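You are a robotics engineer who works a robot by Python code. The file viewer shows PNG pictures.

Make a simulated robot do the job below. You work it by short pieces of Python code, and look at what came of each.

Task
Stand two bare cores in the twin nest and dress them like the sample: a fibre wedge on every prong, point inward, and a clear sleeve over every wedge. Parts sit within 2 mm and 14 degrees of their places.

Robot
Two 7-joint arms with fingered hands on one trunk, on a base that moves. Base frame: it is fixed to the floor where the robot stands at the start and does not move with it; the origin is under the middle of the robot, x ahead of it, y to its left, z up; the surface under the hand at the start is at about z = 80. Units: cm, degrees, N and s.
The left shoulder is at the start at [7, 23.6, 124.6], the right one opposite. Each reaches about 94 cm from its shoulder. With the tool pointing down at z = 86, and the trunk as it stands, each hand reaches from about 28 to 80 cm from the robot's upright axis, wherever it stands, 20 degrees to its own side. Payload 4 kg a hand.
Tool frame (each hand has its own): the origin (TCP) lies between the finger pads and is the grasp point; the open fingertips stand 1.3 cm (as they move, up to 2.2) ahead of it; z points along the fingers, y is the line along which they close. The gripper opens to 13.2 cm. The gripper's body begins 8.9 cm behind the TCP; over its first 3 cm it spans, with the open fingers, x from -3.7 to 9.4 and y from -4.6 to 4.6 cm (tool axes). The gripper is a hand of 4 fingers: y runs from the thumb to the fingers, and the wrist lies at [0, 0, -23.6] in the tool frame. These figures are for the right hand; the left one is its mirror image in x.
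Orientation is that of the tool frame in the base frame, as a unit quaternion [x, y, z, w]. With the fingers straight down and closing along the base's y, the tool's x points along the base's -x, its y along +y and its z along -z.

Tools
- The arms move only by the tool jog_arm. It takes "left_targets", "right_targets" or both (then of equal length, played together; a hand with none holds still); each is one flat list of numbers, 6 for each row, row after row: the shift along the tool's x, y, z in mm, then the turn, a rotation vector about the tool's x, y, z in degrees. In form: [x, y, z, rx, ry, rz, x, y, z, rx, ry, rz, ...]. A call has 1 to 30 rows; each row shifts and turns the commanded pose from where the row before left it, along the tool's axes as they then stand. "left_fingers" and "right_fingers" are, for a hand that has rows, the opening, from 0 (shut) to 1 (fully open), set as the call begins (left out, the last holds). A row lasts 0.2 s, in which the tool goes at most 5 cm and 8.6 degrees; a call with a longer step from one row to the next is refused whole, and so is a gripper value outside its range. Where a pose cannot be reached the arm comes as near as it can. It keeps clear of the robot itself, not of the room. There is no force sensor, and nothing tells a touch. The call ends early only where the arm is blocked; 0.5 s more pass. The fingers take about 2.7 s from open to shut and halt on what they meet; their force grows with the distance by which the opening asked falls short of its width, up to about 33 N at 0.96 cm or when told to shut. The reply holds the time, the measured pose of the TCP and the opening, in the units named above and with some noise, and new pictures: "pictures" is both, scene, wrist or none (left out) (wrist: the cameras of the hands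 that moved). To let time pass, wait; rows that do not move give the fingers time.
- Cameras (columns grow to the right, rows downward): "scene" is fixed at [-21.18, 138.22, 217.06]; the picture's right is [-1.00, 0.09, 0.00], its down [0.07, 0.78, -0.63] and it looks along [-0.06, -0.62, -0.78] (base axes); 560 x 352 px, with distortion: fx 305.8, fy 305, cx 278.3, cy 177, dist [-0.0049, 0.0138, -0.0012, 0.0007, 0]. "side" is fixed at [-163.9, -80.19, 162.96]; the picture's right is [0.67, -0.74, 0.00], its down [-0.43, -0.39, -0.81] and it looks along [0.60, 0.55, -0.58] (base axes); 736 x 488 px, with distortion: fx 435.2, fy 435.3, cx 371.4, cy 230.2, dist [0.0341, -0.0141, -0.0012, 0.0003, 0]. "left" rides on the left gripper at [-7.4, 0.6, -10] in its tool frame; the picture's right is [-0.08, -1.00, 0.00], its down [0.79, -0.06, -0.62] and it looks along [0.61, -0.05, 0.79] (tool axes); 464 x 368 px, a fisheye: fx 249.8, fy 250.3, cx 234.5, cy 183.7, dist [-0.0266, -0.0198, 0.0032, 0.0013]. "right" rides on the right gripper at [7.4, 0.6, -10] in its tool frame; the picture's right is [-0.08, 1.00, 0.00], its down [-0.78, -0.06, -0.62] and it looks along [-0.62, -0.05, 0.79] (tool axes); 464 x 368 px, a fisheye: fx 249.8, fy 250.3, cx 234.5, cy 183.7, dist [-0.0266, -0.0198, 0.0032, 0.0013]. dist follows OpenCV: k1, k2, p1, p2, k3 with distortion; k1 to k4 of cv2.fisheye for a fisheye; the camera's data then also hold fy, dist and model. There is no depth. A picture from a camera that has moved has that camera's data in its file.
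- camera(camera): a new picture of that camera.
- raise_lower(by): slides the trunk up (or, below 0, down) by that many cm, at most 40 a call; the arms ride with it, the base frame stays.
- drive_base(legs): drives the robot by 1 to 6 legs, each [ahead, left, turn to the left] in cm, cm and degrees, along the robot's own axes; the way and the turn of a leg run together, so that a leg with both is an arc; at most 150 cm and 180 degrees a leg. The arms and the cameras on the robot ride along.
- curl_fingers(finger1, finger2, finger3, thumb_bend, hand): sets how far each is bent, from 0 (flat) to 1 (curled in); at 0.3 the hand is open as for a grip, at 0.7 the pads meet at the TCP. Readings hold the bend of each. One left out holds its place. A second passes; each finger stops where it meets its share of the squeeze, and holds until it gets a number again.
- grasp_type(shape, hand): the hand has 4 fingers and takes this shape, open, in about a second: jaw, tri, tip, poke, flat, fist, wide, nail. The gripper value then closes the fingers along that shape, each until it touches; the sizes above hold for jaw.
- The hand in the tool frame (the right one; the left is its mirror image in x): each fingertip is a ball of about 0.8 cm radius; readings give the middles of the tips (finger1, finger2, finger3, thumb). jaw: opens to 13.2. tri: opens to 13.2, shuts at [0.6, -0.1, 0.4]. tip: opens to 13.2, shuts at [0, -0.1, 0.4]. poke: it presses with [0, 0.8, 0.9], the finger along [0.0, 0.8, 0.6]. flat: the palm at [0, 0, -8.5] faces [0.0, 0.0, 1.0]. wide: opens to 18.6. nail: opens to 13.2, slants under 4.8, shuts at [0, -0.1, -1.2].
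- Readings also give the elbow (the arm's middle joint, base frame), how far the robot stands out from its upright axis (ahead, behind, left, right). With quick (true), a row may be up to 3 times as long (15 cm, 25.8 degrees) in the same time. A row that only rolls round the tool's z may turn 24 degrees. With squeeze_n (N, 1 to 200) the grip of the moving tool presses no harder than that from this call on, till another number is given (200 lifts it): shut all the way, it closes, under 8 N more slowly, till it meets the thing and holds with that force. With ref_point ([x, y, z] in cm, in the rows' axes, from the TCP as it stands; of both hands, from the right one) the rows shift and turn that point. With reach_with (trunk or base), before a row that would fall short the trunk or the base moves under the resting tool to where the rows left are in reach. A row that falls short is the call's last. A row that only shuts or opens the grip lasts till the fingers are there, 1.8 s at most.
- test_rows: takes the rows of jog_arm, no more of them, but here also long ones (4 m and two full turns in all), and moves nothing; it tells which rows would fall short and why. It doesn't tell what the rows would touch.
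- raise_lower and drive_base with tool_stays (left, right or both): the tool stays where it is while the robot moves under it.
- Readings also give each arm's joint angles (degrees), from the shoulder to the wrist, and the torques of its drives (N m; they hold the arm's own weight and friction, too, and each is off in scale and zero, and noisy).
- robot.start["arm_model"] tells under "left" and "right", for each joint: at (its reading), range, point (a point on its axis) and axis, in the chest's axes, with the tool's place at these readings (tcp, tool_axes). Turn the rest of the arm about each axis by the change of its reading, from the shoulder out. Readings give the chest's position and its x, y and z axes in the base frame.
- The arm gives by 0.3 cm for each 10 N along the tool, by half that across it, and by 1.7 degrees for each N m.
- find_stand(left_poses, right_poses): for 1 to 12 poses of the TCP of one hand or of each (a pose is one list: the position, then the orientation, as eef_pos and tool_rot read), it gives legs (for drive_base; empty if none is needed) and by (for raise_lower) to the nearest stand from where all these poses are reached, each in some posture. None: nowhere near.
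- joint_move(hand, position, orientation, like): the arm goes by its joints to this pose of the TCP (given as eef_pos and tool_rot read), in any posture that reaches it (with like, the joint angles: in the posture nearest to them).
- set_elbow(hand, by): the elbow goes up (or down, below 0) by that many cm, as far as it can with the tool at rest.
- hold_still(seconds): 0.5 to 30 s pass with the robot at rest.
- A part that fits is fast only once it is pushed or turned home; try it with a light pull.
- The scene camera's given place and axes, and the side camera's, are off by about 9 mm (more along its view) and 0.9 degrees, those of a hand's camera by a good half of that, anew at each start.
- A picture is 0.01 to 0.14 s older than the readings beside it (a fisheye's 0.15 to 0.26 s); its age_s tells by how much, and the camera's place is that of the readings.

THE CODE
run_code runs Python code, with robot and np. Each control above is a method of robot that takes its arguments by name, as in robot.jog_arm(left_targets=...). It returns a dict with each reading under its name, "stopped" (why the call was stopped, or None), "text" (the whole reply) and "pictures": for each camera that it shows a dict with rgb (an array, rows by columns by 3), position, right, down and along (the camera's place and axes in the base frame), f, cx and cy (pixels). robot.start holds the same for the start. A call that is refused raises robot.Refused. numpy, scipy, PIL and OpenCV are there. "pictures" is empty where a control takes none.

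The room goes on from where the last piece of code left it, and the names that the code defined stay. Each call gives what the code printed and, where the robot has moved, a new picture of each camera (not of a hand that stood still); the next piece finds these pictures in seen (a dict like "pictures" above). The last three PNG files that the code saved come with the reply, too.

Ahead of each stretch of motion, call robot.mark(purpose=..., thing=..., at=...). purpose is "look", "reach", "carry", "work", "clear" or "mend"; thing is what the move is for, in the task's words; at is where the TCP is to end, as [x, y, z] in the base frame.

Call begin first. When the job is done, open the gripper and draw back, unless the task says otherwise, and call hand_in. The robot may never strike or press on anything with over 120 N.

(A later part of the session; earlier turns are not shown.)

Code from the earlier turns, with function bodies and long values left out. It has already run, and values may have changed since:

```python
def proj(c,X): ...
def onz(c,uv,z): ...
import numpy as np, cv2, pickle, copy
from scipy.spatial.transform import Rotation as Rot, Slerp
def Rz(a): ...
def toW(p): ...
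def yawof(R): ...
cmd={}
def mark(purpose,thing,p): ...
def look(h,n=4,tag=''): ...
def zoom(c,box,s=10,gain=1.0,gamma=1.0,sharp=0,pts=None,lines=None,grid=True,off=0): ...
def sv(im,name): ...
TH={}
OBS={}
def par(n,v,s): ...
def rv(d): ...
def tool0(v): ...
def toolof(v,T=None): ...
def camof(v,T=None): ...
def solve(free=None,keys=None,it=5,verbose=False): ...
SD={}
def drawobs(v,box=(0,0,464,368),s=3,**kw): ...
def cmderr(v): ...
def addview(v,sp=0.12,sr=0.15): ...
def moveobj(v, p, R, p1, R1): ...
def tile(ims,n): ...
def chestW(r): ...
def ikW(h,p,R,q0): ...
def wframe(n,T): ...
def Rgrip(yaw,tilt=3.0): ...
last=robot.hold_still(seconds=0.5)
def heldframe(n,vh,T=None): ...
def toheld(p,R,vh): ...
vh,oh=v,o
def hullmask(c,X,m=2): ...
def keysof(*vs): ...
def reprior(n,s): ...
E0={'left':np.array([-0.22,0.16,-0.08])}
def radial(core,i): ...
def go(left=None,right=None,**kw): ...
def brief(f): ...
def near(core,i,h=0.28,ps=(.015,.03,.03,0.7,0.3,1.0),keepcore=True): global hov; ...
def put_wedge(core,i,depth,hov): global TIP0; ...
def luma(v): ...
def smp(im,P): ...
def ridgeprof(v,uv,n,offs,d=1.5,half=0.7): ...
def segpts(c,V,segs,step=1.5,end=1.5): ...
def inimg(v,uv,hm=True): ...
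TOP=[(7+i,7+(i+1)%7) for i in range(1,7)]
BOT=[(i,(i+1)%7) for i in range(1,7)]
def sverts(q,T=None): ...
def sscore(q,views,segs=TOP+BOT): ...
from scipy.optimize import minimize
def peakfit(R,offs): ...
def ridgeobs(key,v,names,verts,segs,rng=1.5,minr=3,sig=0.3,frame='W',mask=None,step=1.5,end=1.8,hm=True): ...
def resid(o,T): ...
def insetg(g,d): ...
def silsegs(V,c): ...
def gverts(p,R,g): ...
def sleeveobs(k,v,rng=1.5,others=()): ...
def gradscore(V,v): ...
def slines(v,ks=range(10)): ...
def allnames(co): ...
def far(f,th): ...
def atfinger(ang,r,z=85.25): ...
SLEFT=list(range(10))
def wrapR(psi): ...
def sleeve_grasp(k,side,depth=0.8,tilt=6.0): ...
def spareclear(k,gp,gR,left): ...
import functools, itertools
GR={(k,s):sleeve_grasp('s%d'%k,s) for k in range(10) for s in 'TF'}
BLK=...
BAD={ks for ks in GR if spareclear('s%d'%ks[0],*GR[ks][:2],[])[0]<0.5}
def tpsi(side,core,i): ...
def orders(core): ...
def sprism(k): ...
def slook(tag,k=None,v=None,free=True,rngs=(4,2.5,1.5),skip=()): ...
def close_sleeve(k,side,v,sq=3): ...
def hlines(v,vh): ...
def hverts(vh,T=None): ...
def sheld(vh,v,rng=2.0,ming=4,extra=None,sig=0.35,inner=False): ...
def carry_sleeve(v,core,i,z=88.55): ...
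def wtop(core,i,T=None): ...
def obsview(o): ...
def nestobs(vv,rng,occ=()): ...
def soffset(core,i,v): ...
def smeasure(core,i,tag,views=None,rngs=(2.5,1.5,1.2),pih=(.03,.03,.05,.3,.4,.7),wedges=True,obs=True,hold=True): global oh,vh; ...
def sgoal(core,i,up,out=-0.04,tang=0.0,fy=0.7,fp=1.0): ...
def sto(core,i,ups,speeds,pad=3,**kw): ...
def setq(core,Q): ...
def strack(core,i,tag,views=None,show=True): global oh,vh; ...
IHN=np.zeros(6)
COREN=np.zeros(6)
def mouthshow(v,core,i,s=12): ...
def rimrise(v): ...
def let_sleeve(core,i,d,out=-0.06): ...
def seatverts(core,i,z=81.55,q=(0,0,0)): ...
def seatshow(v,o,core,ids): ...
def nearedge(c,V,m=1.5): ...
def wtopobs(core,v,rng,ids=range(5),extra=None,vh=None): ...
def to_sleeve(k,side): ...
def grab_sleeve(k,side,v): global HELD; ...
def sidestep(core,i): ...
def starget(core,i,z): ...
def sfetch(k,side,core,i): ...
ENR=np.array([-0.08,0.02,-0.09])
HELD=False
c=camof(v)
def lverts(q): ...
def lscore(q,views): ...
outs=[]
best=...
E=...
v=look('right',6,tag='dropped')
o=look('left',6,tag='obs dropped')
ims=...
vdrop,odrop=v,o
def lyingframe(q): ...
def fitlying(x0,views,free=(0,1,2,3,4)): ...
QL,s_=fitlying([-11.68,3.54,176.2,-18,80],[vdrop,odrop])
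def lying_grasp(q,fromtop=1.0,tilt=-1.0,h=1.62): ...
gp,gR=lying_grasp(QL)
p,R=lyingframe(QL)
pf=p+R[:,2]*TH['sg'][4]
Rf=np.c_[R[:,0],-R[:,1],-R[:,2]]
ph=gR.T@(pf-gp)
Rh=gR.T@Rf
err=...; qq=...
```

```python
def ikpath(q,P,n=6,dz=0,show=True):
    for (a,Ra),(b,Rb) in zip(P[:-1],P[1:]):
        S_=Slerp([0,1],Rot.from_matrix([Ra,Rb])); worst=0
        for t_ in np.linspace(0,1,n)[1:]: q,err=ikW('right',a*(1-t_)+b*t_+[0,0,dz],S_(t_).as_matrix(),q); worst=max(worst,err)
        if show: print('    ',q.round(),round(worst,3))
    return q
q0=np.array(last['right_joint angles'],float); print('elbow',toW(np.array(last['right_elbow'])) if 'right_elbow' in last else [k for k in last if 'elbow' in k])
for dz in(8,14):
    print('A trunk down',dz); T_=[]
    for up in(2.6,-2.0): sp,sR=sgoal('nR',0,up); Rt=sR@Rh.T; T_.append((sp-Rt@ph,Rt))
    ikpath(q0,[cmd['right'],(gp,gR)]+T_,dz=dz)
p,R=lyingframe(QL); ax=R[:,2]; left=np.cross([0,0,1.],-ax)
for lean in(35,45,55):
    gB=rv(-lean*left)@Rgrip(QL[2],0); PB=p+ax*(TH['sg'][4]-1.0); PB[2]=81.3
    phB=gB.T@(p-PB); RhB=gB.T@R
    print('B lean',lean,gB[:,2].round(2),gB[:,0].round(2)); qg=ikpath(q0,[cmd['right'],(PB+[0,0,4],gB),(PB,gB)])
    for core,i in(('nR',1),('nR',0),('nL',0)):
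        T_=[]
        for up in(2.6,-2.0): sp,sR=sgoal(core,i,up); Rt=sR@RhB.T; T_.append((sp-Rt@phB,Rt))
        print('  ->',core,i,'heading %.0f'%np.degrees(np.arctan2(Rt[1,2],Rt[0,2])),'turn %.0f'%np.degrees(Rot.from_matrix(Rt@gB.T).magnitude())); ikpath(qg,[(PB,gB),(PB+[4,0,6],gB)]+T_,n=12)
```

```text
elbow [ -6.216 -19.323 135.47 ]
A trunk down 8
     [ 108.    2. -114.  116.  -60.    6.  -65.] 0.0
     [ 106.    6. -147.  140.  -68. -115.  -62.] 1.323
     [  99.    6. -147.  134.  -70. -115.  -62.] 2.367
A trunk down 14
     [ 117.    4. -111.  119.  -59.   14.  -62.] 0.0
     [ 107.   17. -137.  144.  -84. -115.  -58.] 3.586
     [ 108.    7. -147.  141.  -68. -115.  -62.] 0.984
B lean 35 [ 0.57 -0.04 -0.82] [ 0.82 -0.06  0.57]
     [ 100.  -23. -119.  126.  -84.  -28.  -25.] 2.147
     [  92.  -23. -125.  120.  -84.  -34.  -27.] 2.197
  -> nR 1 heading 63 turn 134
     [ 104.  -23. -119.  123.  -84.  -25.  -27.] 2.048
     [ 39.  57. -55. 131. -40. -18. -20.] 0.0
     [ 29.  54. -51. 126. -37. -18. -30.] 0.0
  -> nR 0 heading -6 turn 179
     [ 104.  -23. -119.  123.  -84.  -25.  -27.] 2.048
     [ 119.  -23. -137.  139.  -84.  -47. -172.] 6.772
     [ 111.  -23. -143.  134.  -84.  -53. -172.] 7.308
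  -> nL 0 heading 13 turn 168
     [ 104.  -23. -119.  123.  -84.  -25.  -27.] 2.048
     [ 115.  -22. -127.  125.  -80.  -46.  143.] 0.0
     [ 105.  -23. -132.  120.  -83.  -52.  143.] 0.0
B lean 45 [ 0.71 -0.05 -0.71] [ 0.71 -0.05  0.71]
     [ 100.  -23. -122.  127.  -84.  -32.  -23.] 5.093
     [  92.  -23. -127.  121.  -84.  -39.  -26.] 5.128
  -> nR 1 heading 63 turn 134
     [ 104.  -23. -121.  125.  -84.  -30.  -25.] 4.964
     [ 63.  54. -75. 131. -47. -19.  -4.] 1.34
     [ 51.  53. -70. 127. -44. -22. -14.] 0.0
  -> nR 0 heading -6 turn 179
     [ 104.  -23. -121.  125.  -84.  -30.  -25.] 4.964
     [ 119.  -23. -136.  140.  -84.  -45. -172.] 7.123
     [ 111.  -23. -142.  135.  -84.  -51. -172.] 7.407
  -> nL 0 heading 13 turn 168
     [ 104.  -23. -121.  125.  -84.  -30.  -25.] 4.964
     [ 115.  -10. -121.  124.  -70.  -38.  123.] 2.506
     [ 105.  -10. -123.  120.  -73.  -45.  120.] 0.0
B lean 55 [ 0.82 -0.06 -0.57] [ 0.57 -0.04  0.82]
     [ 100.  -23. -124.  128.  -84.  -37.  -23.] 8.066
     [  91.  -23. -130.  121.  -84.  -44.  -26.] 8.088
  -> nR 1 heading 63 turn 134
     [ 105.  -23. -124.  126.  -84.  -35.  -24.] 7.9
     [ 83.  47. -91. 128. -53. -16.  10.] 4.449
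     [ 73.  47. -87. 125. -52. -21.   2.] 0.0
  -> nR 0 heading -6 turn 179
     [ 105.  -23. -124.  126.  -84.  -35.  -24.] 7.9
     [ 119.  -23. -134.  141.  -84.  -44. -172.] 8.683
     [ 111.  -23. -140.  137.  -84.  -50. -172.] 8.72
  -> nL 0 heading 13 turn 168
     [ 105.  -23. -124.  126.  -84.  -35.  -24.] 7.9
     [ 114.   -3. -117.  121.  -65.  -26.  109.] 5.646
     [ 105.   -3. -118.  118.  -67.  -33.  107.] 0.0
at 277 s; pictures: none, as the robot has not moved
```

```python
print(SLEFT)
BAD|={ks for ks in GR if GR[ks][2]>212}
def arcs(core,lo,hi,n,avoid=()):
    out=[]
    def rec(lo,hi,s):
        if len(s)==n: out.append(s); return
        for d_,j in(('T',hi+1),('F',lo-1)):
            if j%5 in avoid: continue
            for side in 'TF':
                pen=0 if side==d_ or (hi-lo)==3 else 40
                if -70<tpsi(side,core,j%5)<235: rec(min(lo,j),max(hi,j),s+[(side,core,j%5,pen)])
    if lo is None:
        for st in range(5):
            for side in 'TF':
                if st not in avoid and -70<tpsi(side,core,st)<235: rec(st,st,[(side,core,st,0)])
    else: rec(lo,hi,[])
    return sorted(out,key=lambda s:sum(x[3] for x in s)+np.abs(np.diff([tpsi(*x[:3]) for x in s])).sum())[:16]
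res=[]
for A in arcs('nL',1,1,4):
    for B in arcs('nR',None,None,4,avoid=(1,)):
        TS=A+B; P=[120]+[tpsi(*x[:3]) for x in TS]
        @functools.lru_cache(None)
        def best(n,left):
            if n==8: return 0,()
            b=(1e9,())
            for k in left:
                ks=(k,TS[n][0])
                if ks in BAD or BLK[ks]&set(left) or abs(GR[ks][2]-P[n])>165 or abs(GR[ks][2]-P[n+1])>120: continue
                c_=abs(GR[ks][2]-P[n])+1.5*abs(GR[ks][2]-P[n+1])+TS[n][3]; r=best(n+1,tuple(j for j in left if j!=k))
                if c_+r[0]<b[0]: b=(c_+r[0],(k,)+r[1])
            return b
        r=best(0,tuple(SLEFT)); res.append((r[0],r[1],TS))
res.sort(key=lambda x:x[0])
for c_,ks,TS in res[:4]: print(round(c_),[('s%d'%k,t[0],round(GR[(k,t[0])][2]),t[1]+str(t[2]),round(tpsi(*t[:3]))) for k,t in zip(ks,TS)])
```

```text
[0, 1, 2, 3, 5, 6, 7, 8]
692 [('s1', 'T', 84, 'nL2', 89), ('s5', 'F', 124, 'nL0', 125), ('s2', 'T', 159, 'nL3', 161), ('s0', 'F', 57, 'nL4', 53), ('s7', 'F', 0, 'nR4', 32), ('s6', 'F', -39, 'nR3', -40), ('s3', 'T', -10, 'nR2', 68), ('s8', 'F', 62, 'nR0', 104)]
692 [('s1', 'T', 84, 'nL2', 89), ('s5', 'F', 124, 'nL0', 125), ('s2', 'T', 159, 'nL3', 161), ('s0', 'F', 57, 'nL4', 53), ('s7', 'F', 0, 'nR4', 32), ('s6', 'F', -39, 'nR3', -40), ('s3', 'T', -10, 'nR2', 68), ('s8', 'F', 62, 'nR0', 104)]
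693 [('s1', 'T', 84, 'nL2', 89), ('s2', 'T', 159, 'nL3', 161), ('s5', 'F', 124, 'nL0', 125), ('s0', 'F', 57, 'nL4', 53), ('s7', 'F', 0, 'nR4', 32), ('s6', 'F', -39, 'nR3', -40), ('s3', 'T', -10, 'nR2', 68), ('s8', 'F', 62, 'nR0', 104)]
693 [('s1', 'T', 84, 'nL2', 89), ('s2', 'T', 159, 'nL3', 161), ('s5', 'F', 124, 'nL0', 125), ('s0', 'F', 57, 'nL4', 53), ('s7', 'F', 0, 'nR4', 32), ('s6', 'F', -39, 'nR3', -40), ('s3', 'T', -10, 'nR2', 68), ('s8', 'F', 62, 'nR0', 104)]
at 277 s; pictures: none, as the robot has not moved
```

```python
QP=np.array([0.02,-0.07,0.42])
def sleeve_grasp(k,side,depth=0.85,tilt=6.0):
    q=TH[k]; g=TH['sg']; psi=wrapR(q[2]+(90 if side=='T' else -90)); R=Rgrip(psi,tilt)
    m=(g[0]-g[3])/2; P=np.r_[q[:2]+m*Rz(q[2])[:2,0],TH['sz'][0]+g[4]-depth]
    return P-R@QP,R,psi
def down_sleeve(k,side,v):
    gp,gR,psi=sleeve_grasp(k,side); e,er=cmderr(v); e=0.6*e+0.4*E0['right']; gRc=rv(-0.6*er)@gR
    go(right=[(gp-e+[0,0,1.3],gRc,1.3),(gp-e,gRc,0.7)],ease=False,pad=2)
    for it in range(3):
        for kk in keysof(v): OBS.pop(kk)
        reprior(k,[.03,.03,1.0]); v=slook('at '+k,k,rngs=(3,2,1.3)); gp,gR,psi=sleeve_grasp(k,side); pt,Rt=toolof(v)
        d=(gp+gR@QP)-(pt+Rt@QP); dl=Rt.T@d; dyaw=(psi-yawof(Rt)+180)%360-180
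        print('   pinch off by: across %.3f along %.3f up %.3f yaw %.1f'%(dl[0],dl[1],d[2],dyaw))
        if abs(dl[0])<0.055 and abs(dl[1])<0.11 and abs(dyaw)<2.5: break
        p0,R0=cmd['right']; go(right=[(p0+np.r_[0.9*d[:2],0],Rz(dyaw if abs(dyaw)>1.5 else 0)@R0,0.1)],ease=False,pad=2)
    else: raise RuntimeError('not centred')
    return v
def grab_sleeve(k,side,v):
    global HELD
    v=down_sleeve(k,side,v); q0=toheld(*wframe(k,TH),v)
    go(right=[cmd['right']],rf=0.0,squeeze_n=3,pad=3); print('tips',last['right_fingertips'])
    w=last['right_grip_width']; j=int(k[1]); vg=slook('grip '+k,None,skip=(j,))
    q=toheld(*wframe(k,TH),vg); print('expected in hand',q); par('ih',q,[.1,.15,.04,3,3,5]); par('sq',[1.0],0.001)
    for kk in keysof(vg,v): OBS.pop(kk)
    om=[hullmask(camof(vg),sprism(i),1.5) for i in SLEFT if i!=j]
    def ex(X,uv,c):
        m=np.zeros(len(uv),bool)
        for f in om: m|=f(uv)
        return m
    for rng in(4.5,3,1.5,1.2): n=sheld(vg,vg,rng,2.5,extra=ex); solve(['ih'],keysof(vg),it=4)
    rr=np.concatenate([resid(OBS[kk],TH) for kk in keysof(vg)]); print('ih',TH['ih'],SD['ih'].round(2),n,'rms %.2f'%np.sqrt(np.minimum(rr**2,2).mean()),'width',w)
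    sv(drawobs(vg,(190,90,280,210),6,sharp=1,gain=1.4),'g.png')
    for kk in keysof(vg): OBS.pop(kk)
    return vg,w
v=to_sleeve('s1','T'); vg,w=grab_sleeve('s1','T',v)
```

```text
s1 psi 83 spare (np.float64(6.29), 's0')
right t 280.4 at [ -0.98 -22.28  89.79] yaw 83.0 err [ 0.06 -0.02 -0.07] [ 0.36  0.01 -0.1 ] grip 2.75 q [109.2, 40.7, -122.5, 114.0, -67.4, 11.1, -13.4]
pre s1 n 629 rms 0.43 view [-0.082 -0.042 -0.017  0.085 -0.013  0.144] sd [0.   0.   0.01 0.02 0.04 0.01] cmderr [-0.014 -0.032 -0.11 ] [0.408 0.065 0.069] [ -1.144 -22.331 353.161]
right t 282.2 at [ -1.19 -22.25  86.87] yaw 83.1 err [-0.11  0.04 -0.19] [ 0.05 -0.09  0.02] grip 2.75 q [105.7, 39.7, -123.4, 112.6, -65.6, 8.0, -13.7]
at s1 n 714 rms 0.41 view [-0.038 -0.201  0.049  0.063  0.161  0.159] sd [0.   0.   0.   0.02 0.03 0.01] cmderr [-0.095 -0.034 -0.106] [0.2   0.13  0.087] [ -1.15  -22.33  353.479]
   pinch off by: across -0.023 along -0.039 up -0.000 yaw 0.3
right t 284.0 at [ -1.19 -22.26  86.88] yaw 83.1 err [-0.11  0.03 -0.18] [ 0.05 -0.09  0.02] grip 1.35 q [105.7, 39.8, -123.4, 112.6, -65.6, 8.0, -13.7]
tips [[2.35, 9.22, -0.32], [0.01, 1.71, 0.44], [-2.3, 9.16, -0.47], [0.04, -1.63, 0.35]]
grip s1 n 589 rms 0.44 view [-0.068 -0.188  0.034  0.06   0.075  0.186] sd [0.   0.   0.   0.02 0.03 0.01] cmderr [-0.116 -0.03  -0.109] [0.202 0.01  0.108] 
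expected in hand [  0.004  -0.698  -6.243  -5.966  -0.039 -89.747]
ih [  0.013  -0.548  -6.179  -6.721  -0.537 -88.926] [0.01 0.01 0.03 0.11 0.19 0.61] (np.int64(54), np.int64(29), np.int64(5)) rms 0.21 width 1.35
at 284 s; pictures: scene, right, side, g.png
```

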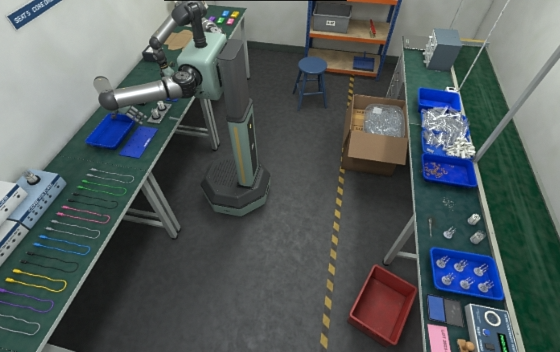

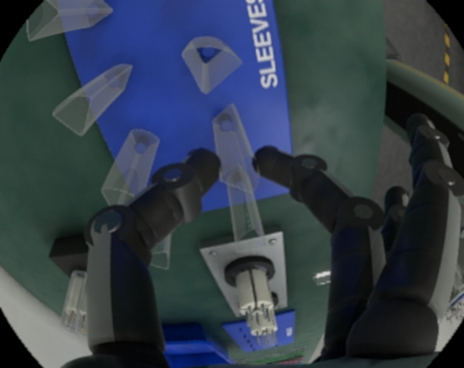

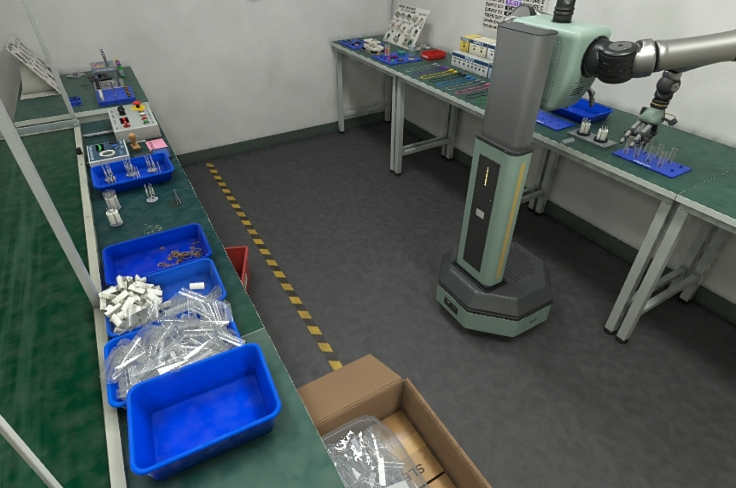

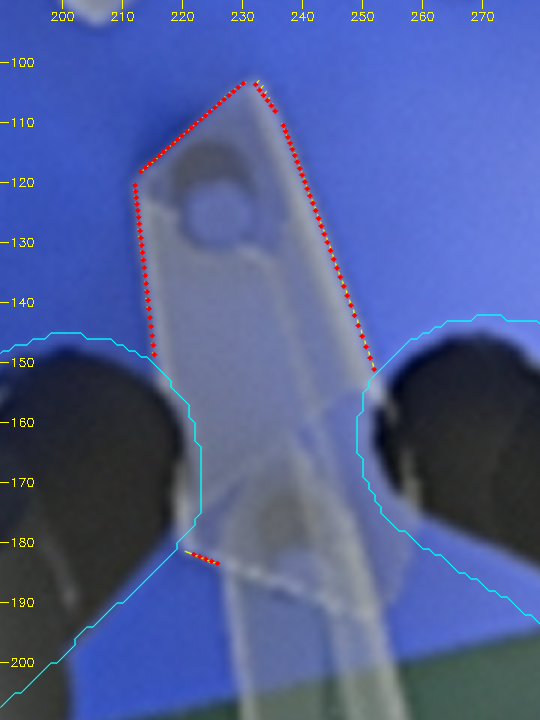

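```python
def steady(vg,j):
    robot.hold_still(seconds=0.7); v2=look('right',3,tag='steady'); addview(v2); vn='v%d'%v2['id']
    po_,Ro_=toolof(vg); p0_,R0_=tool0(v2); par(vn,np.r_[po_-p0_,Rot.from_matrix(Ro_@R0_.T).as_rotvec(degrees=True)],[.02]*3+[.04]*3)
    k=TH['ih'].copy(); reprior('ih',[.05,.1,.02,1.5,1.5,4])
    om=[hullmask(camof(v2),sprism(i),1.0) for i in SLEFT if i!=j]
    def ex(X,uv,c):
        m=np.zeros(len(uv),bool)
        for f in om: m|=f(uv)
        return m
    for rng in(2.5,1.2): sheld(v2,v2,rng,2.5,extra=ex); solve(['ih'],keysof(v2),it=4)
    for kk in keysof(v2): OBS.pop(kk)
    print('steady? change',(TH['ih']-k).round(2),'tips',v2['read']['right_fingertips']); return v2,TH['ih']-k
def lift_and_hover(vg,k,side,core,i):
    global HELD
    v2,ch=steady(vg,int(k[1])); dev=TH['ih'][5]-(90 if side=='F' else -90)
    assert abs(ch[5])<1.8 and abs(ch[0])<0.04 and abs(dev)<3.2 and abs(TH['ih'][0])<0.13, 'grip not square'
    SLEFT.remove(int(k[1])); HELD=True
    carry_sleeve(v2,core,i,88.9); print('tips',last['right_fingertips'])
    return smeasure(core,i,'hover s %s%d'%(core,i),pih=(.04,.06,.04,.6,.5,1.0))
TH['nL'][[0,1,5]]=[0.065,4.66,34.75]; setq('nL',[[-0.01,0.02,-1.6],[0.03,-0.01,0.3],[-0.05,-0.015,-1.2],[-0.06,0.01,2.0],[-0.04,-0.01,2.5]])
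d,rot=lift_and_hover(vg,'s1','T','nL',2)
```

```text
steady? change [-0.01  0.    0.03 -0.23  0.17  0.81] tips [[2.35, 9.22, -0.32], [0.01, 1.71, 0.44], [-2.3, 9.16, -0.47], [0.04, -1.63, 0.35]]
right t 288.7 at [-1.35  4.71 95.31] yaw 85.9 err [-0.12  0.11  0.15] [ 0.   -0.01  0.01] grip 1.36 q [108.4, 1.5, -108.6, 94.3, -70.2, 23.6, 6.4]
yaw 85.87767371570128
tips [[2.27, 9.06, -0.31], [0.01, 1.71, 0.44], [-2.26, 9.06, -0.27], [0.04, -1.63, 0.35]]
hover s nL2 ih [ -0.     -0.443  -6.131  -5.881  -0.329 -89.05 ] sd [0.02 0.01 0.02 0.08 0.17 0.32] core [ 0.066  4.679 35.053] zw 86.181 rms 0.30 0.35 0.21 cmderr [-0.208  0.077  0.051]
   wedges [[-0.04, 0.04, 0.36], [0.03, -0.01, 0.3], [-0.0, 0.04, -1.64], [-0.08, 0.04, 1.36], [-0.04, -0.01, 3.76]]
   sleeve foot against wedge top: out 0.635 tang 0.088 up 2.893 | lean -0.1 -0.9 | yaw -2.0 (wedge -1.6)
at 289 s; pictures: scene, right, side, m.png
```

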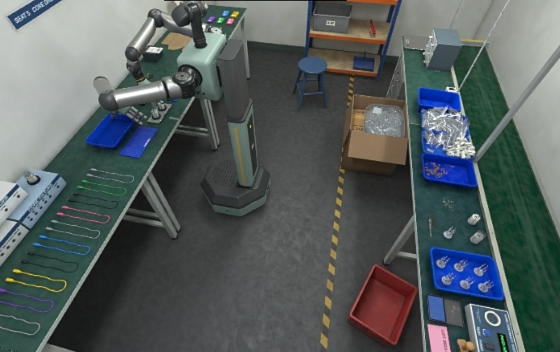

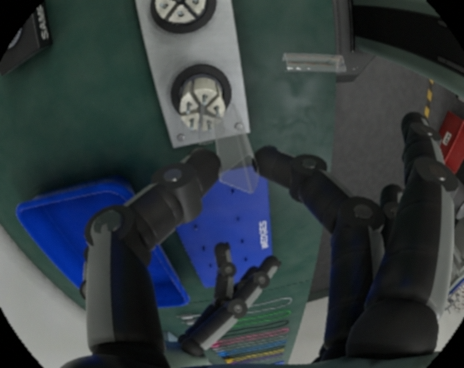

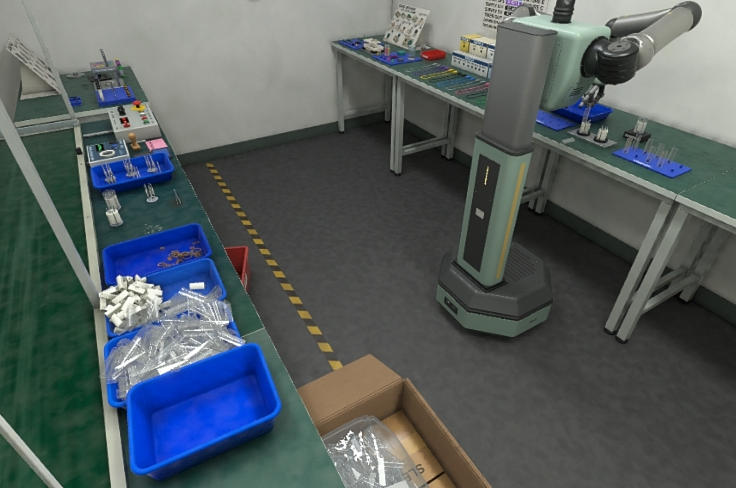

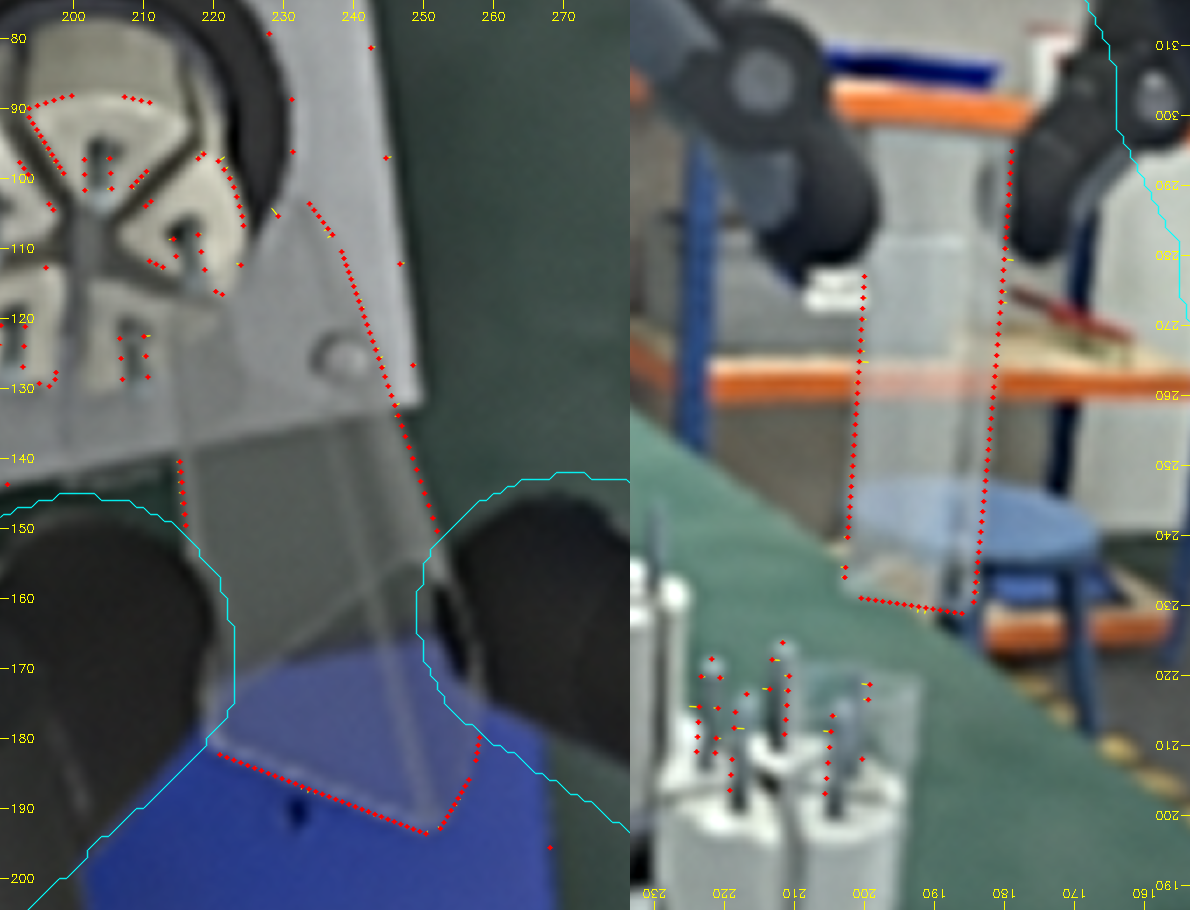

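```python
def to_mouth(core,i,OUT=-0.03):
    out,tang=sidestep(core,i); p,R=heldframe('ih',vh)
    W_=[(*moveobj(vh,p,R,*sgoal(core,i,up,out=o_,tang=t_)),s) for up,o_,t_,s in(((2.4,out,tang,0.4),(1.25,out,tang,0.5),(0.6,OUT+0.02,0,0.3),(0.2,OUT,0,0.2)) if out else ((0.9,OUT,0,0.7),(0.2,OUT,0,0.3)))]
    go(right=W_,ease=False,w=3,pad=3)
    return centre(core,i,OUT)
def centre(core,i,OUT=-0.03,TANG=0.0):
    u,t=radial(core,i)
    for it in range(4):
        d,sl=strack(core,i,'mouth %d'%it,show=False); rr=rimrise(vh); print('   rim',rr)
        e=np.array([d@u-OUT,d@t-TANG])
        if np.abs(rr[[1,2]]).max()>0.1 or abs(rr[5])>2.5: print('sleeve has moved in the fingers'); break
        if abs(e[0])<0.05 and abs(e[1])<0.04 and d[2]<0.2 or it==3: break
        p0,R0=cmd['right']; dz=np.clip(0.1-d[2],-0.3,0.15); dz=dz if abs(dz)>0.04 else 0
        go(right=[(p0-e[0]*u-e[1]*t+[0,0,dz],R0,0.1)],ease=False,pad=3)
    sv(mouthshow(vh,core,i),'a.png'); return d,e
d,e=to_mouth('nL',2)
```

```text
right t 291.7 at [-0.7   4.76 92.43] yaw 86.7 err [-0.04  0.07 -0.04] [ 0.14  0.14 -0.02] grip 1.36 q [105.8, 0.4, -111.0, 92.5, -68.6, 20.8, 4.7]
mouth 0 core moved [ 0.025 -0.01  -0.068] cmderr [ 0.005 -0.105 -0.16 ]
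   sleeve foot against wedge top: out -0.183 tang 0.178 up -0.009 | lean 0.1 -0.3 | yaw -1.1 (wedge -1.6)
   moved in the fingers: top [-0.    0.01 -0.03] foot [-0.03  0.18 -0.03] ih change [ 0.18  0.03 -0.03  0.27 -1.5   0.01]
   rim [ 0.   -0.01 -0.   -0.16 -0.   -0.54]
right t 293.0 at [-0.77  4.9  92.44] yaw 86.7 err [ 0.04  0.03 -0.14] [ 0.14  0.14 -0.02] grip 1.36 q [105.8, 0.1, -110.8, 92.3, -68.7, 20.9, 4.9]
mouth 1 core moved [ 0.012 -0.003 -0.421] cmderr [ 0.079 -0.053 -0.212]
   sleeve foot against wedge top: out -0.106 tang -0.044 up 0.047 | lean 0.1 -0.3 | yaw -0.8 (wedge -1.6)
   moved in the fingers: top [-0.02  0.08 -0.09] foot [ 0.    0.1  -0.09] ih change [ 0.1  -0.01 -0.09 -0.18 -0.15 -0.45]
   rim [ 0.   -0.02 -0.   -0.21 -0.   -0.36]
right t 294.4 at [-0.87  4.91 92.65] yaw 86.7 err [0.02 0.08 0.01] [ 0.14  0.14 -0.02] grip 1.36 q [105.9, 0.2, -110.6, 92.6, -68.8, 20.9, 5.1]
mouth 2 core moved [0.002 0.001 0.051] cmderr [ 0.004  0.013 -0.116]
   sleeve foot against wedge top: out 0.040 tang -0.062 up 0.196 | lean 0.1 -0.3 | yaw -1.0 (wedge -1.6)
   moved in the fingers: top [-0.02  0.07 -0.08] foot [-0.02  0.02 -0.08] ih change [ 0.02  0.01 -0.08 -0.04  0.45 -0.76]
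   rim [ 0.    0.01 -0.   -0.    0.   -0.64]
right t 295.5 at [-0.75  4.68 92.48] yaw 86.7 err [ 0.07 -0.09 -0.06] [ 0.14  0.14 -0.02] grip 1.36 q [105.9, 0.3, -110.7, 92.7, -68.7, 20.8, 5.1]
mouth 3 core moved [ 0.003  0.011 -0.084] cmderr [-0.105 -0.061 -0.111]
   sleeve foot against wedge top: out 0.086 tang 0.088 up 0.106 | lean 0.1 -0.4 | yaw -0.9 (wedge -1.6)
   moved in the fingers: top [-0.02  0.06 -0.06] foot [-0.02 -0.01 -0.05] ih change [-0.01  0.01 -0.06 -0.05  0.55 -0.97]
   rim [ 0.    0.02 -0.    0.08  0.   -0.67]
at 296 s; pictures: scene, right, side, a.png
```

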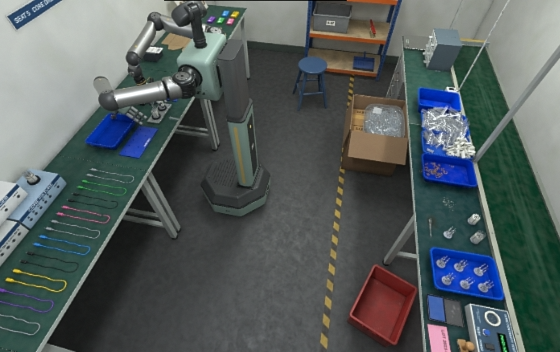

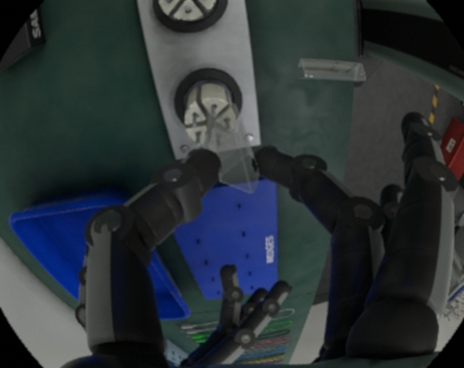

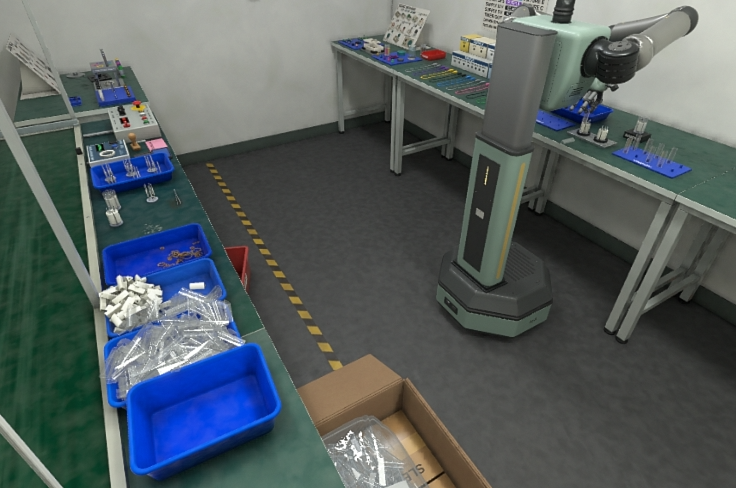

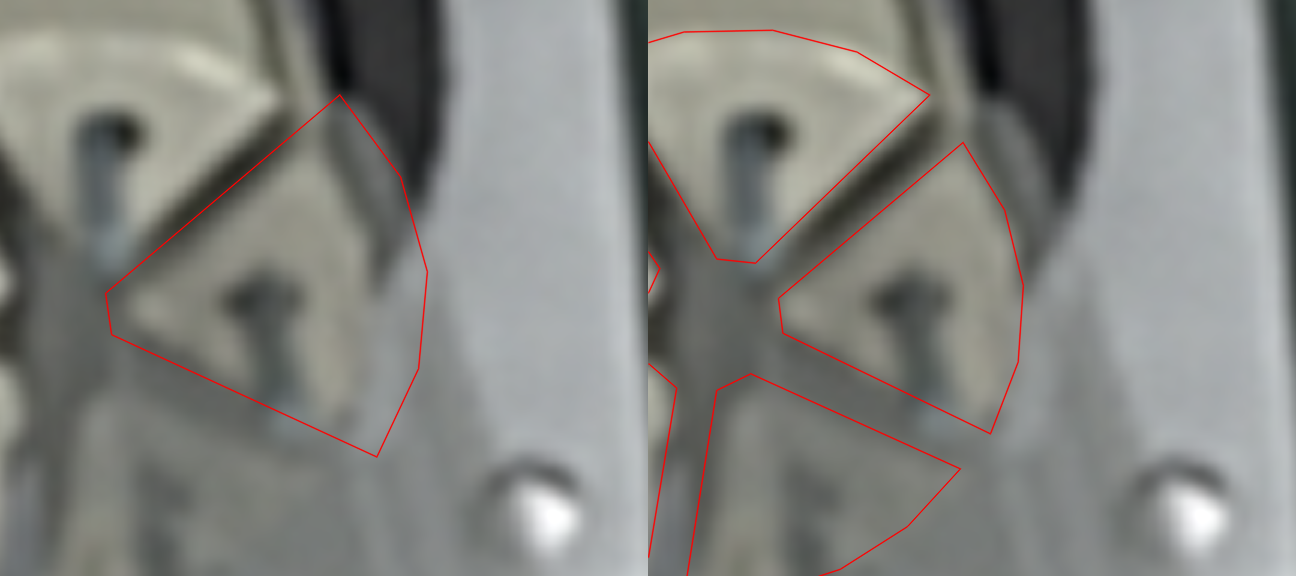

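```python
CE=[]
def margin(core,i,d,rot=None):
    u,t=radial(core,i); return min(0.09-0.588*(d@u)-0.809*abs(d@t),0.16+d@u)
def centre(core,i,OUT=-0.06,first=None):
    u,t=radial(core,i)
    for it in range(4):
        if it or first is None:
            d,sl=strack(core,i,'mouth %d'%it,show=False); rr=rimrise(vh); CE.append(cmderr(vh)[0]); print('   rim',rr,'margin %.3f'%margin(core,i,d))
            if np.abs(rr[[1,2]]).max()>0.1 or abs(rr[5])>2.5: print('sleeve has moved in the fingers'); return d,False
        else: d=first
        if margin(core,i,d)>0.03 and d[2]<0.17: sv(mouthshow(vh,core,i),'a.png'); return d,True
        if it==3: break
        p0,R0=cmd['right']; step=-(d@u-OUT)*u-(d@t)*t+[0,0,0.06-d[2]]-0.5*(np.mean(CE,0)-CE[-1])
        go(right=[(p0+step,R0,0.12)],ease=False,pad=2)
    sv(mouthshow(vh,core,i),'a.png'); return d,False
def enter(core,i,d):
    p0,R0=cmd['right']; go(right=[(p0+[0,0,-0.36-d[2]],R0,0.13)],ease=False,pad=2)
    d,sl=strack(core,i,'in',show=False); rr=rimrise(vh); print('   rim',rr); sv(mouthshow(vh,core,i),'b.png'); CE.append(cmderr(vh)[0])
    return d,rr[2]<0.05 and d[2]<-0.25
def to_mouth(core,i,OUT=-0.06):
    out,tang=sidestep(core,i); p,R=heldframe('ih',vh); CE[:]=[cmderr(vh)[0]]; fix=np.r_[0,0,0.5*(CE[0][2]-ENR[2])]
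    W_=[(*moveobj(vh,p,R,*sgoal(core,i,up,out=o_,tang=t_)),s) for up,o_,t_,s in(((2.4,out,tang,0.4),(1.25,out,tang,0.5),(0.6,OUT+0.04,0,0.3),(0.14,OUT,0,0.2)) if out else ((0.9,OUT,0,0.7),(0.14,OUT,0,0.3)))]
    fix[:2]=0.5*(CE[0][:2]-ENR[:2]); go(right=[(a+fix,b,s) for a,b,s in W_],ease=False,w=3,pad=2)
    return centre(core,i,OUT)
CE[:]=[np.array(x) for x in([0.005,-0.105,-0.16],[0.079,-0.053,-0.212],[0.004,0.013,-0.116],[-0.105,-0.061,-0.111])]
d,ok=centre('nL',2,first=d)
if ok: d,ok=enter('nL',2,d)
print(ok)
```

```text
right t 296.4 at [-0.87  4.67 92.58] yaw 86.7 err [-0.14 -0.17  0.07] [ 0.14  0.14 -0.02] grip 1.36 q [105.8, 0.3, -110.7, 92.6, -68.7, 20.7, 5.0]
mouth 1 core moved [-0.002 -0.006 -0.09 ] cmderr [-0.109 -0.115 -0.12 ]
   sleeve foot against wedge top: out -0.015 tang 0.045 up 0.070 | lean 0.1 -0.3 | yaw -0.9 (wedge -1.6)
   moved in the fingers: top [-0.02  0.05 -0.05] foot [-0.02  0.01 -0.05] ih change [ 0.01  0.01 -0.05 -0.03  0.36 -0.82]
   rim [ 0.    0.01 -0.   -0.02 -0.   -0.64] margin 0.062
right t 297.7 at [-0.73  4.83 92.03] yaw 86.7 err [-0.01 -0.01 -0.05] [ 0.14  0.14 -0.02] grip 1.42 q [105.3, 0.1, -111.1, 92.2, -68.5, 20.4, 4.8]
in core moved [ 0.01  -0.027  0.153] cmderr [-0.035 -0.059 -0.147]
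   sleeve foot against wedge top: out -0.069 tang -0.042 up -0.387 | lean 0.1 -0.4 | yaw -1.1 (wedge -1.6)
   moved in the fingers: top [-0.06  0.01  0.08] foot [-0.08 -0.23  0.09] ih change [-0.22  0.08  0.08  0.05  2.    2.28]
   rim [-0.    0.1   0.11 -0.24  0.    3.  ]
False
at 298 s; pictures: scene, right, side, a.png, b.png
```

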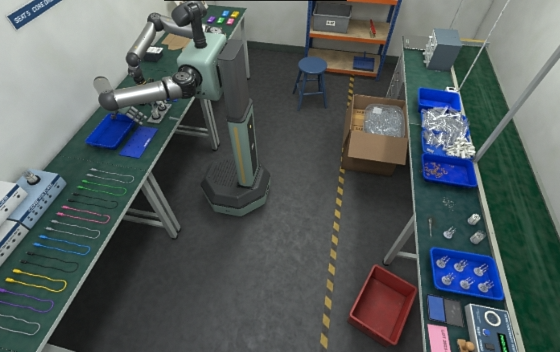

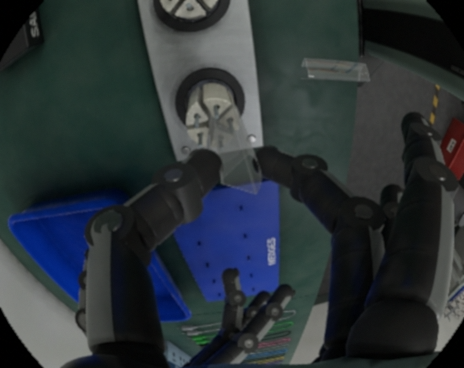

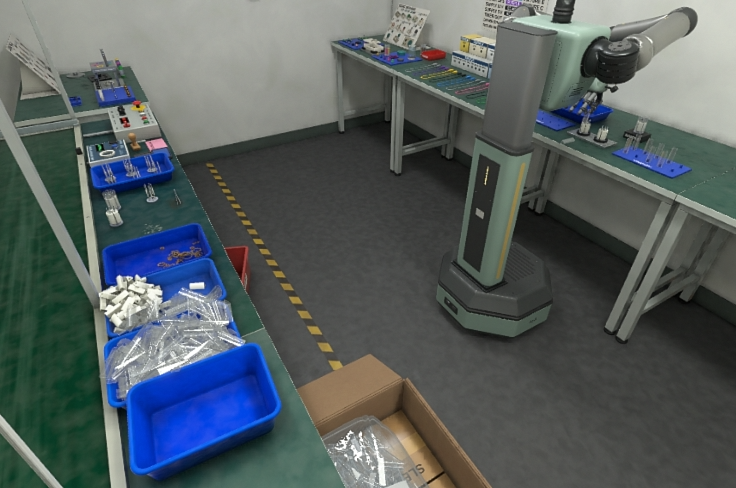

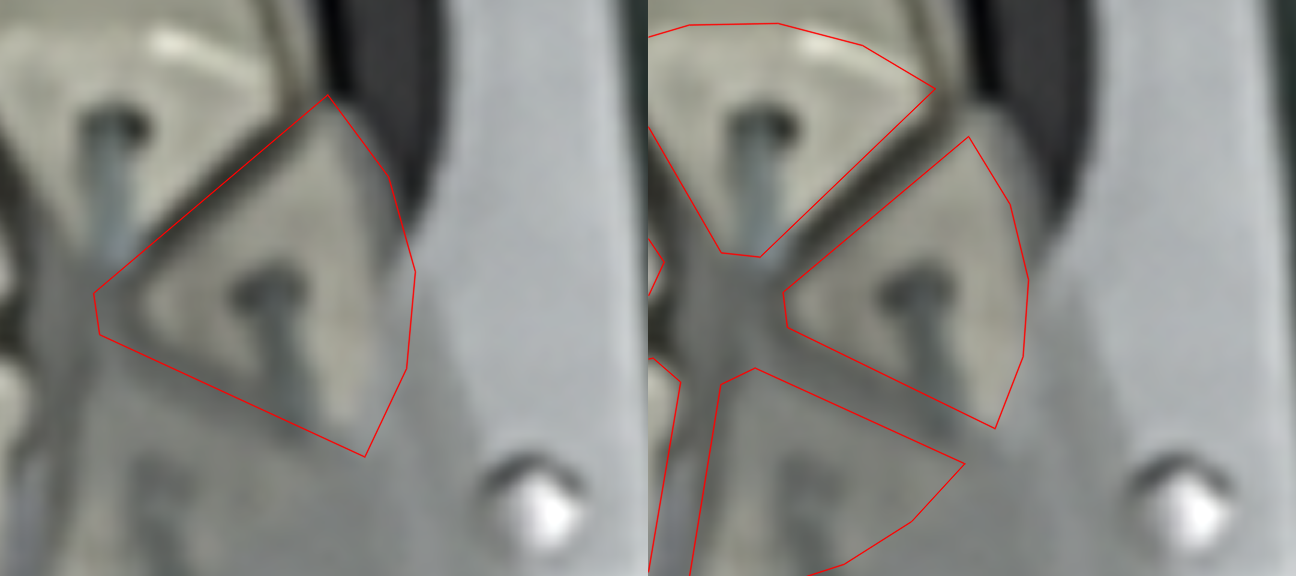

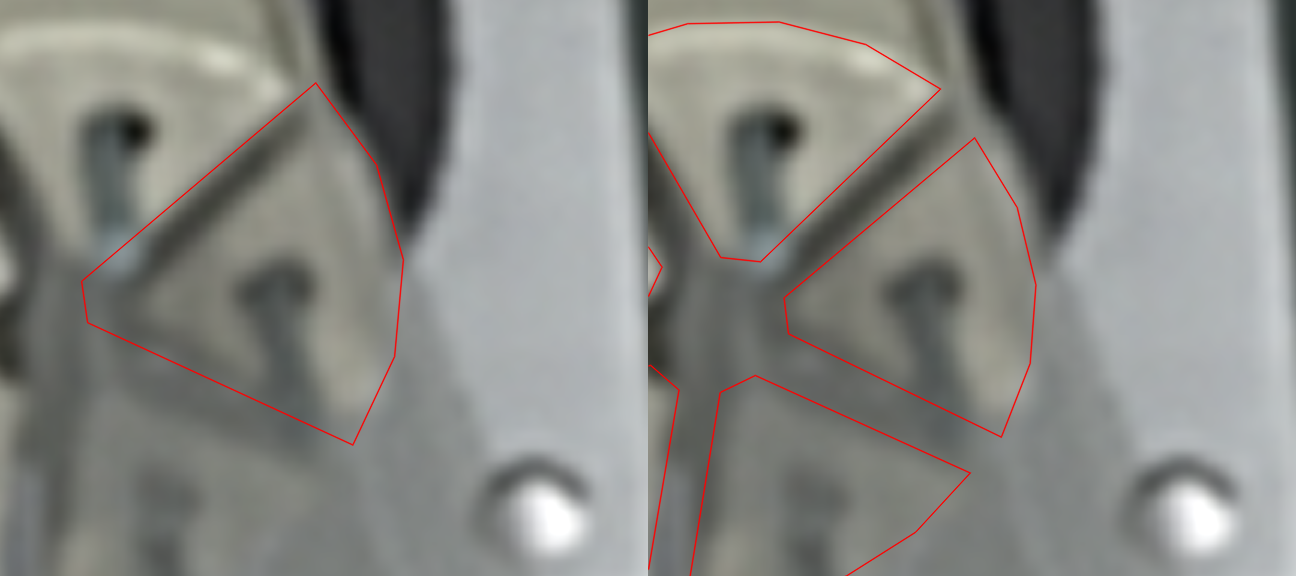

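```python
import inspect
print(cmd['right'][0], yawof(cmd['right'][1]), TH['ih'], ENR, CE[-5:])
```

```text
[-0.723  4.846 92.084] 86.7383998225419 [ -0.     -0.443  -6.131  -5.881  -0.329 -89.05 ] [-0.08  0.02 -0.09] [array([ 0.079, -0.053, -0.212]), array([ 0.004,  0.013, -0.116]), array([-0.105, -0.061, -0.111]), array([-0.109, -0.115, -0.12 ]), array([-0.035, -0.059, -0.147])]
at 298 s; pictures: none, as the robot has not moved
```

```python
v=look('right',4,tag='now'); o=look('left',4,tag='now o'); addview(v); obsview(o)
c=camof(v); w=proj(c,np.r_[TH['nL'][:2],86.2]).round().astype(int)
A=zoom(v,(190,90,290,220),7,sharp=1,gain=1.1,grid=False)
u=proj(camof(o),heldframe('ih',v)[0]).round().astype(int)
B=zoom(o,(u[0]-50,u[1]-45,u[0]+50,u[1]+85),7,sharp=1,gain=1.1,grid=False)[::-1,::-1]
sv(np.hstack([A,B]),'m.png')
sv(np.hstack([v['rgb'],o['rgb']]).clip(0,255).astype(np.uint8),'n.png')
```

```text
at 298 s; pictures: m.png, n.png
```

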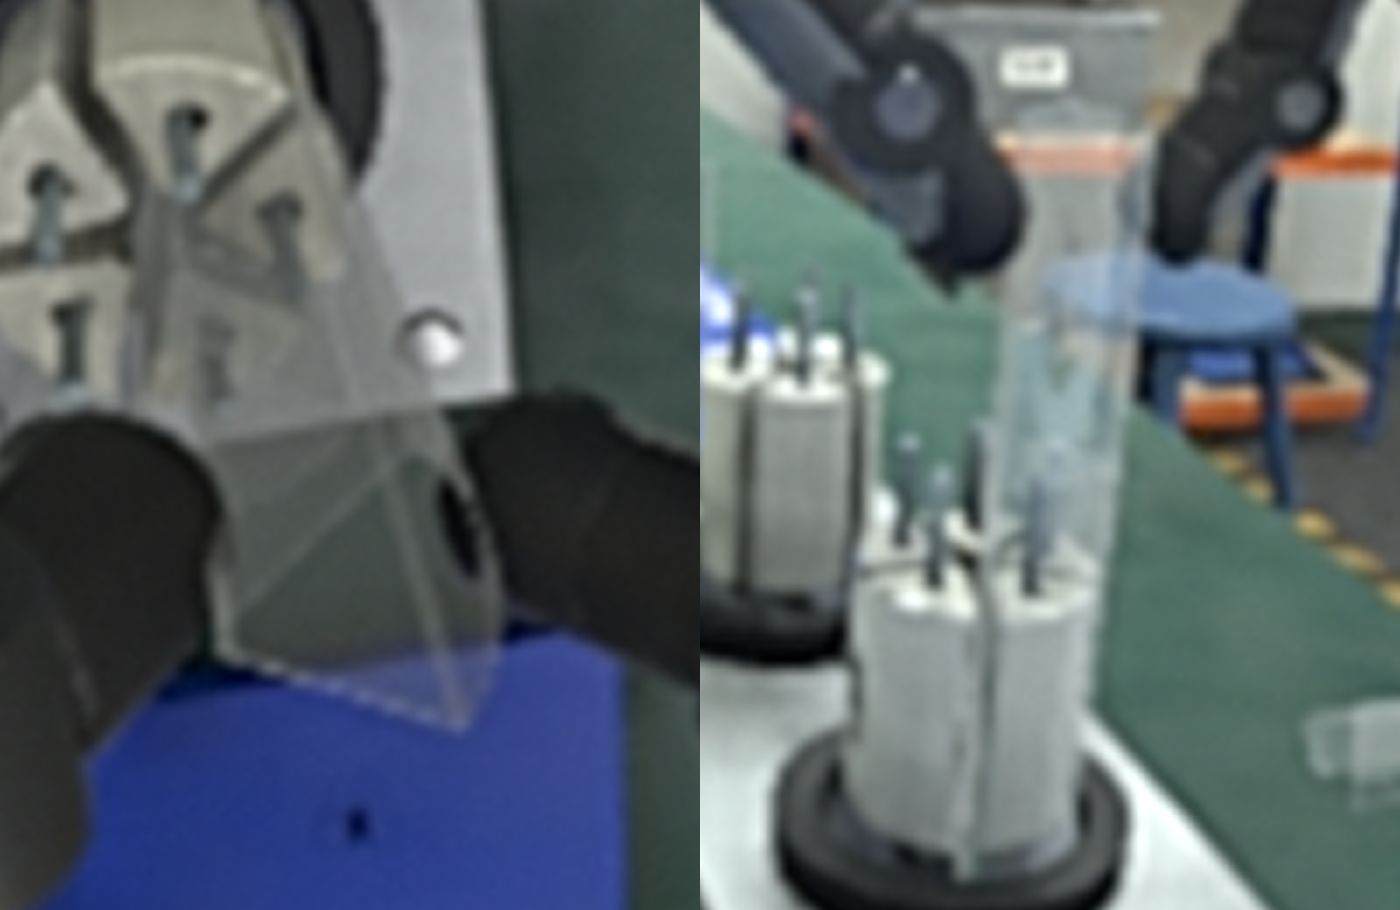

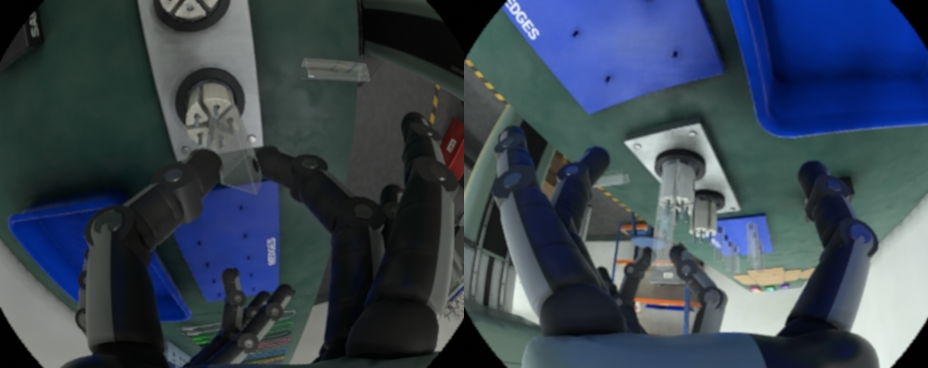

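```python
for k in keysof(v,o): OBS.pop(k)
p0,R0=cmd['right']; mark('mend','clear sleeve',p0+[0,0,0.42])
go(right=[(p0+[0,0,0.42],R0,0.25)],ease=False,pad=2)
d,sl=strack('nL',2,'lifted'); print(rimrise(vh), IHN, COREN)
sv(mouthshow(vh,'nL',2),'a.png')
```

```text
right t 298.6 at [-0.83  4.93 92.23] yaw 86.7 err [-0.11  0.08 -0.27] [ 0.14  0.14 -0.02] grip 1.41 q [105.6, 0.0, -110.8, 92.3, -68.7, 20.6, 4.9]
lifted core moved [ 0.012 -0.001  0.292] cmderr [ 0.001  0.07  -0.271]
   sleeve foot against wedge top: out -0.094 tang -0.157 up -0.091 | lean 0.1 -0.4 | yaw -1.3 (wedge -1.6)
   moved in the fingers: top [-0.07 -0.08  0.14] foot [-0.2  -0.1   0.14] ih change [-0.1   0.21  0.11  1.09  0.2   3.22]
[-0.    0.12  0.04  0.06  0.    2.07] [ -0.098  -0.232  -6.017  -4.79   -0.128 -85.829] [ 0.104  4.661 81.153 -0.002 -0.03  35.115]
at 299 s; pictures: scene, side, m.png, a.png
```

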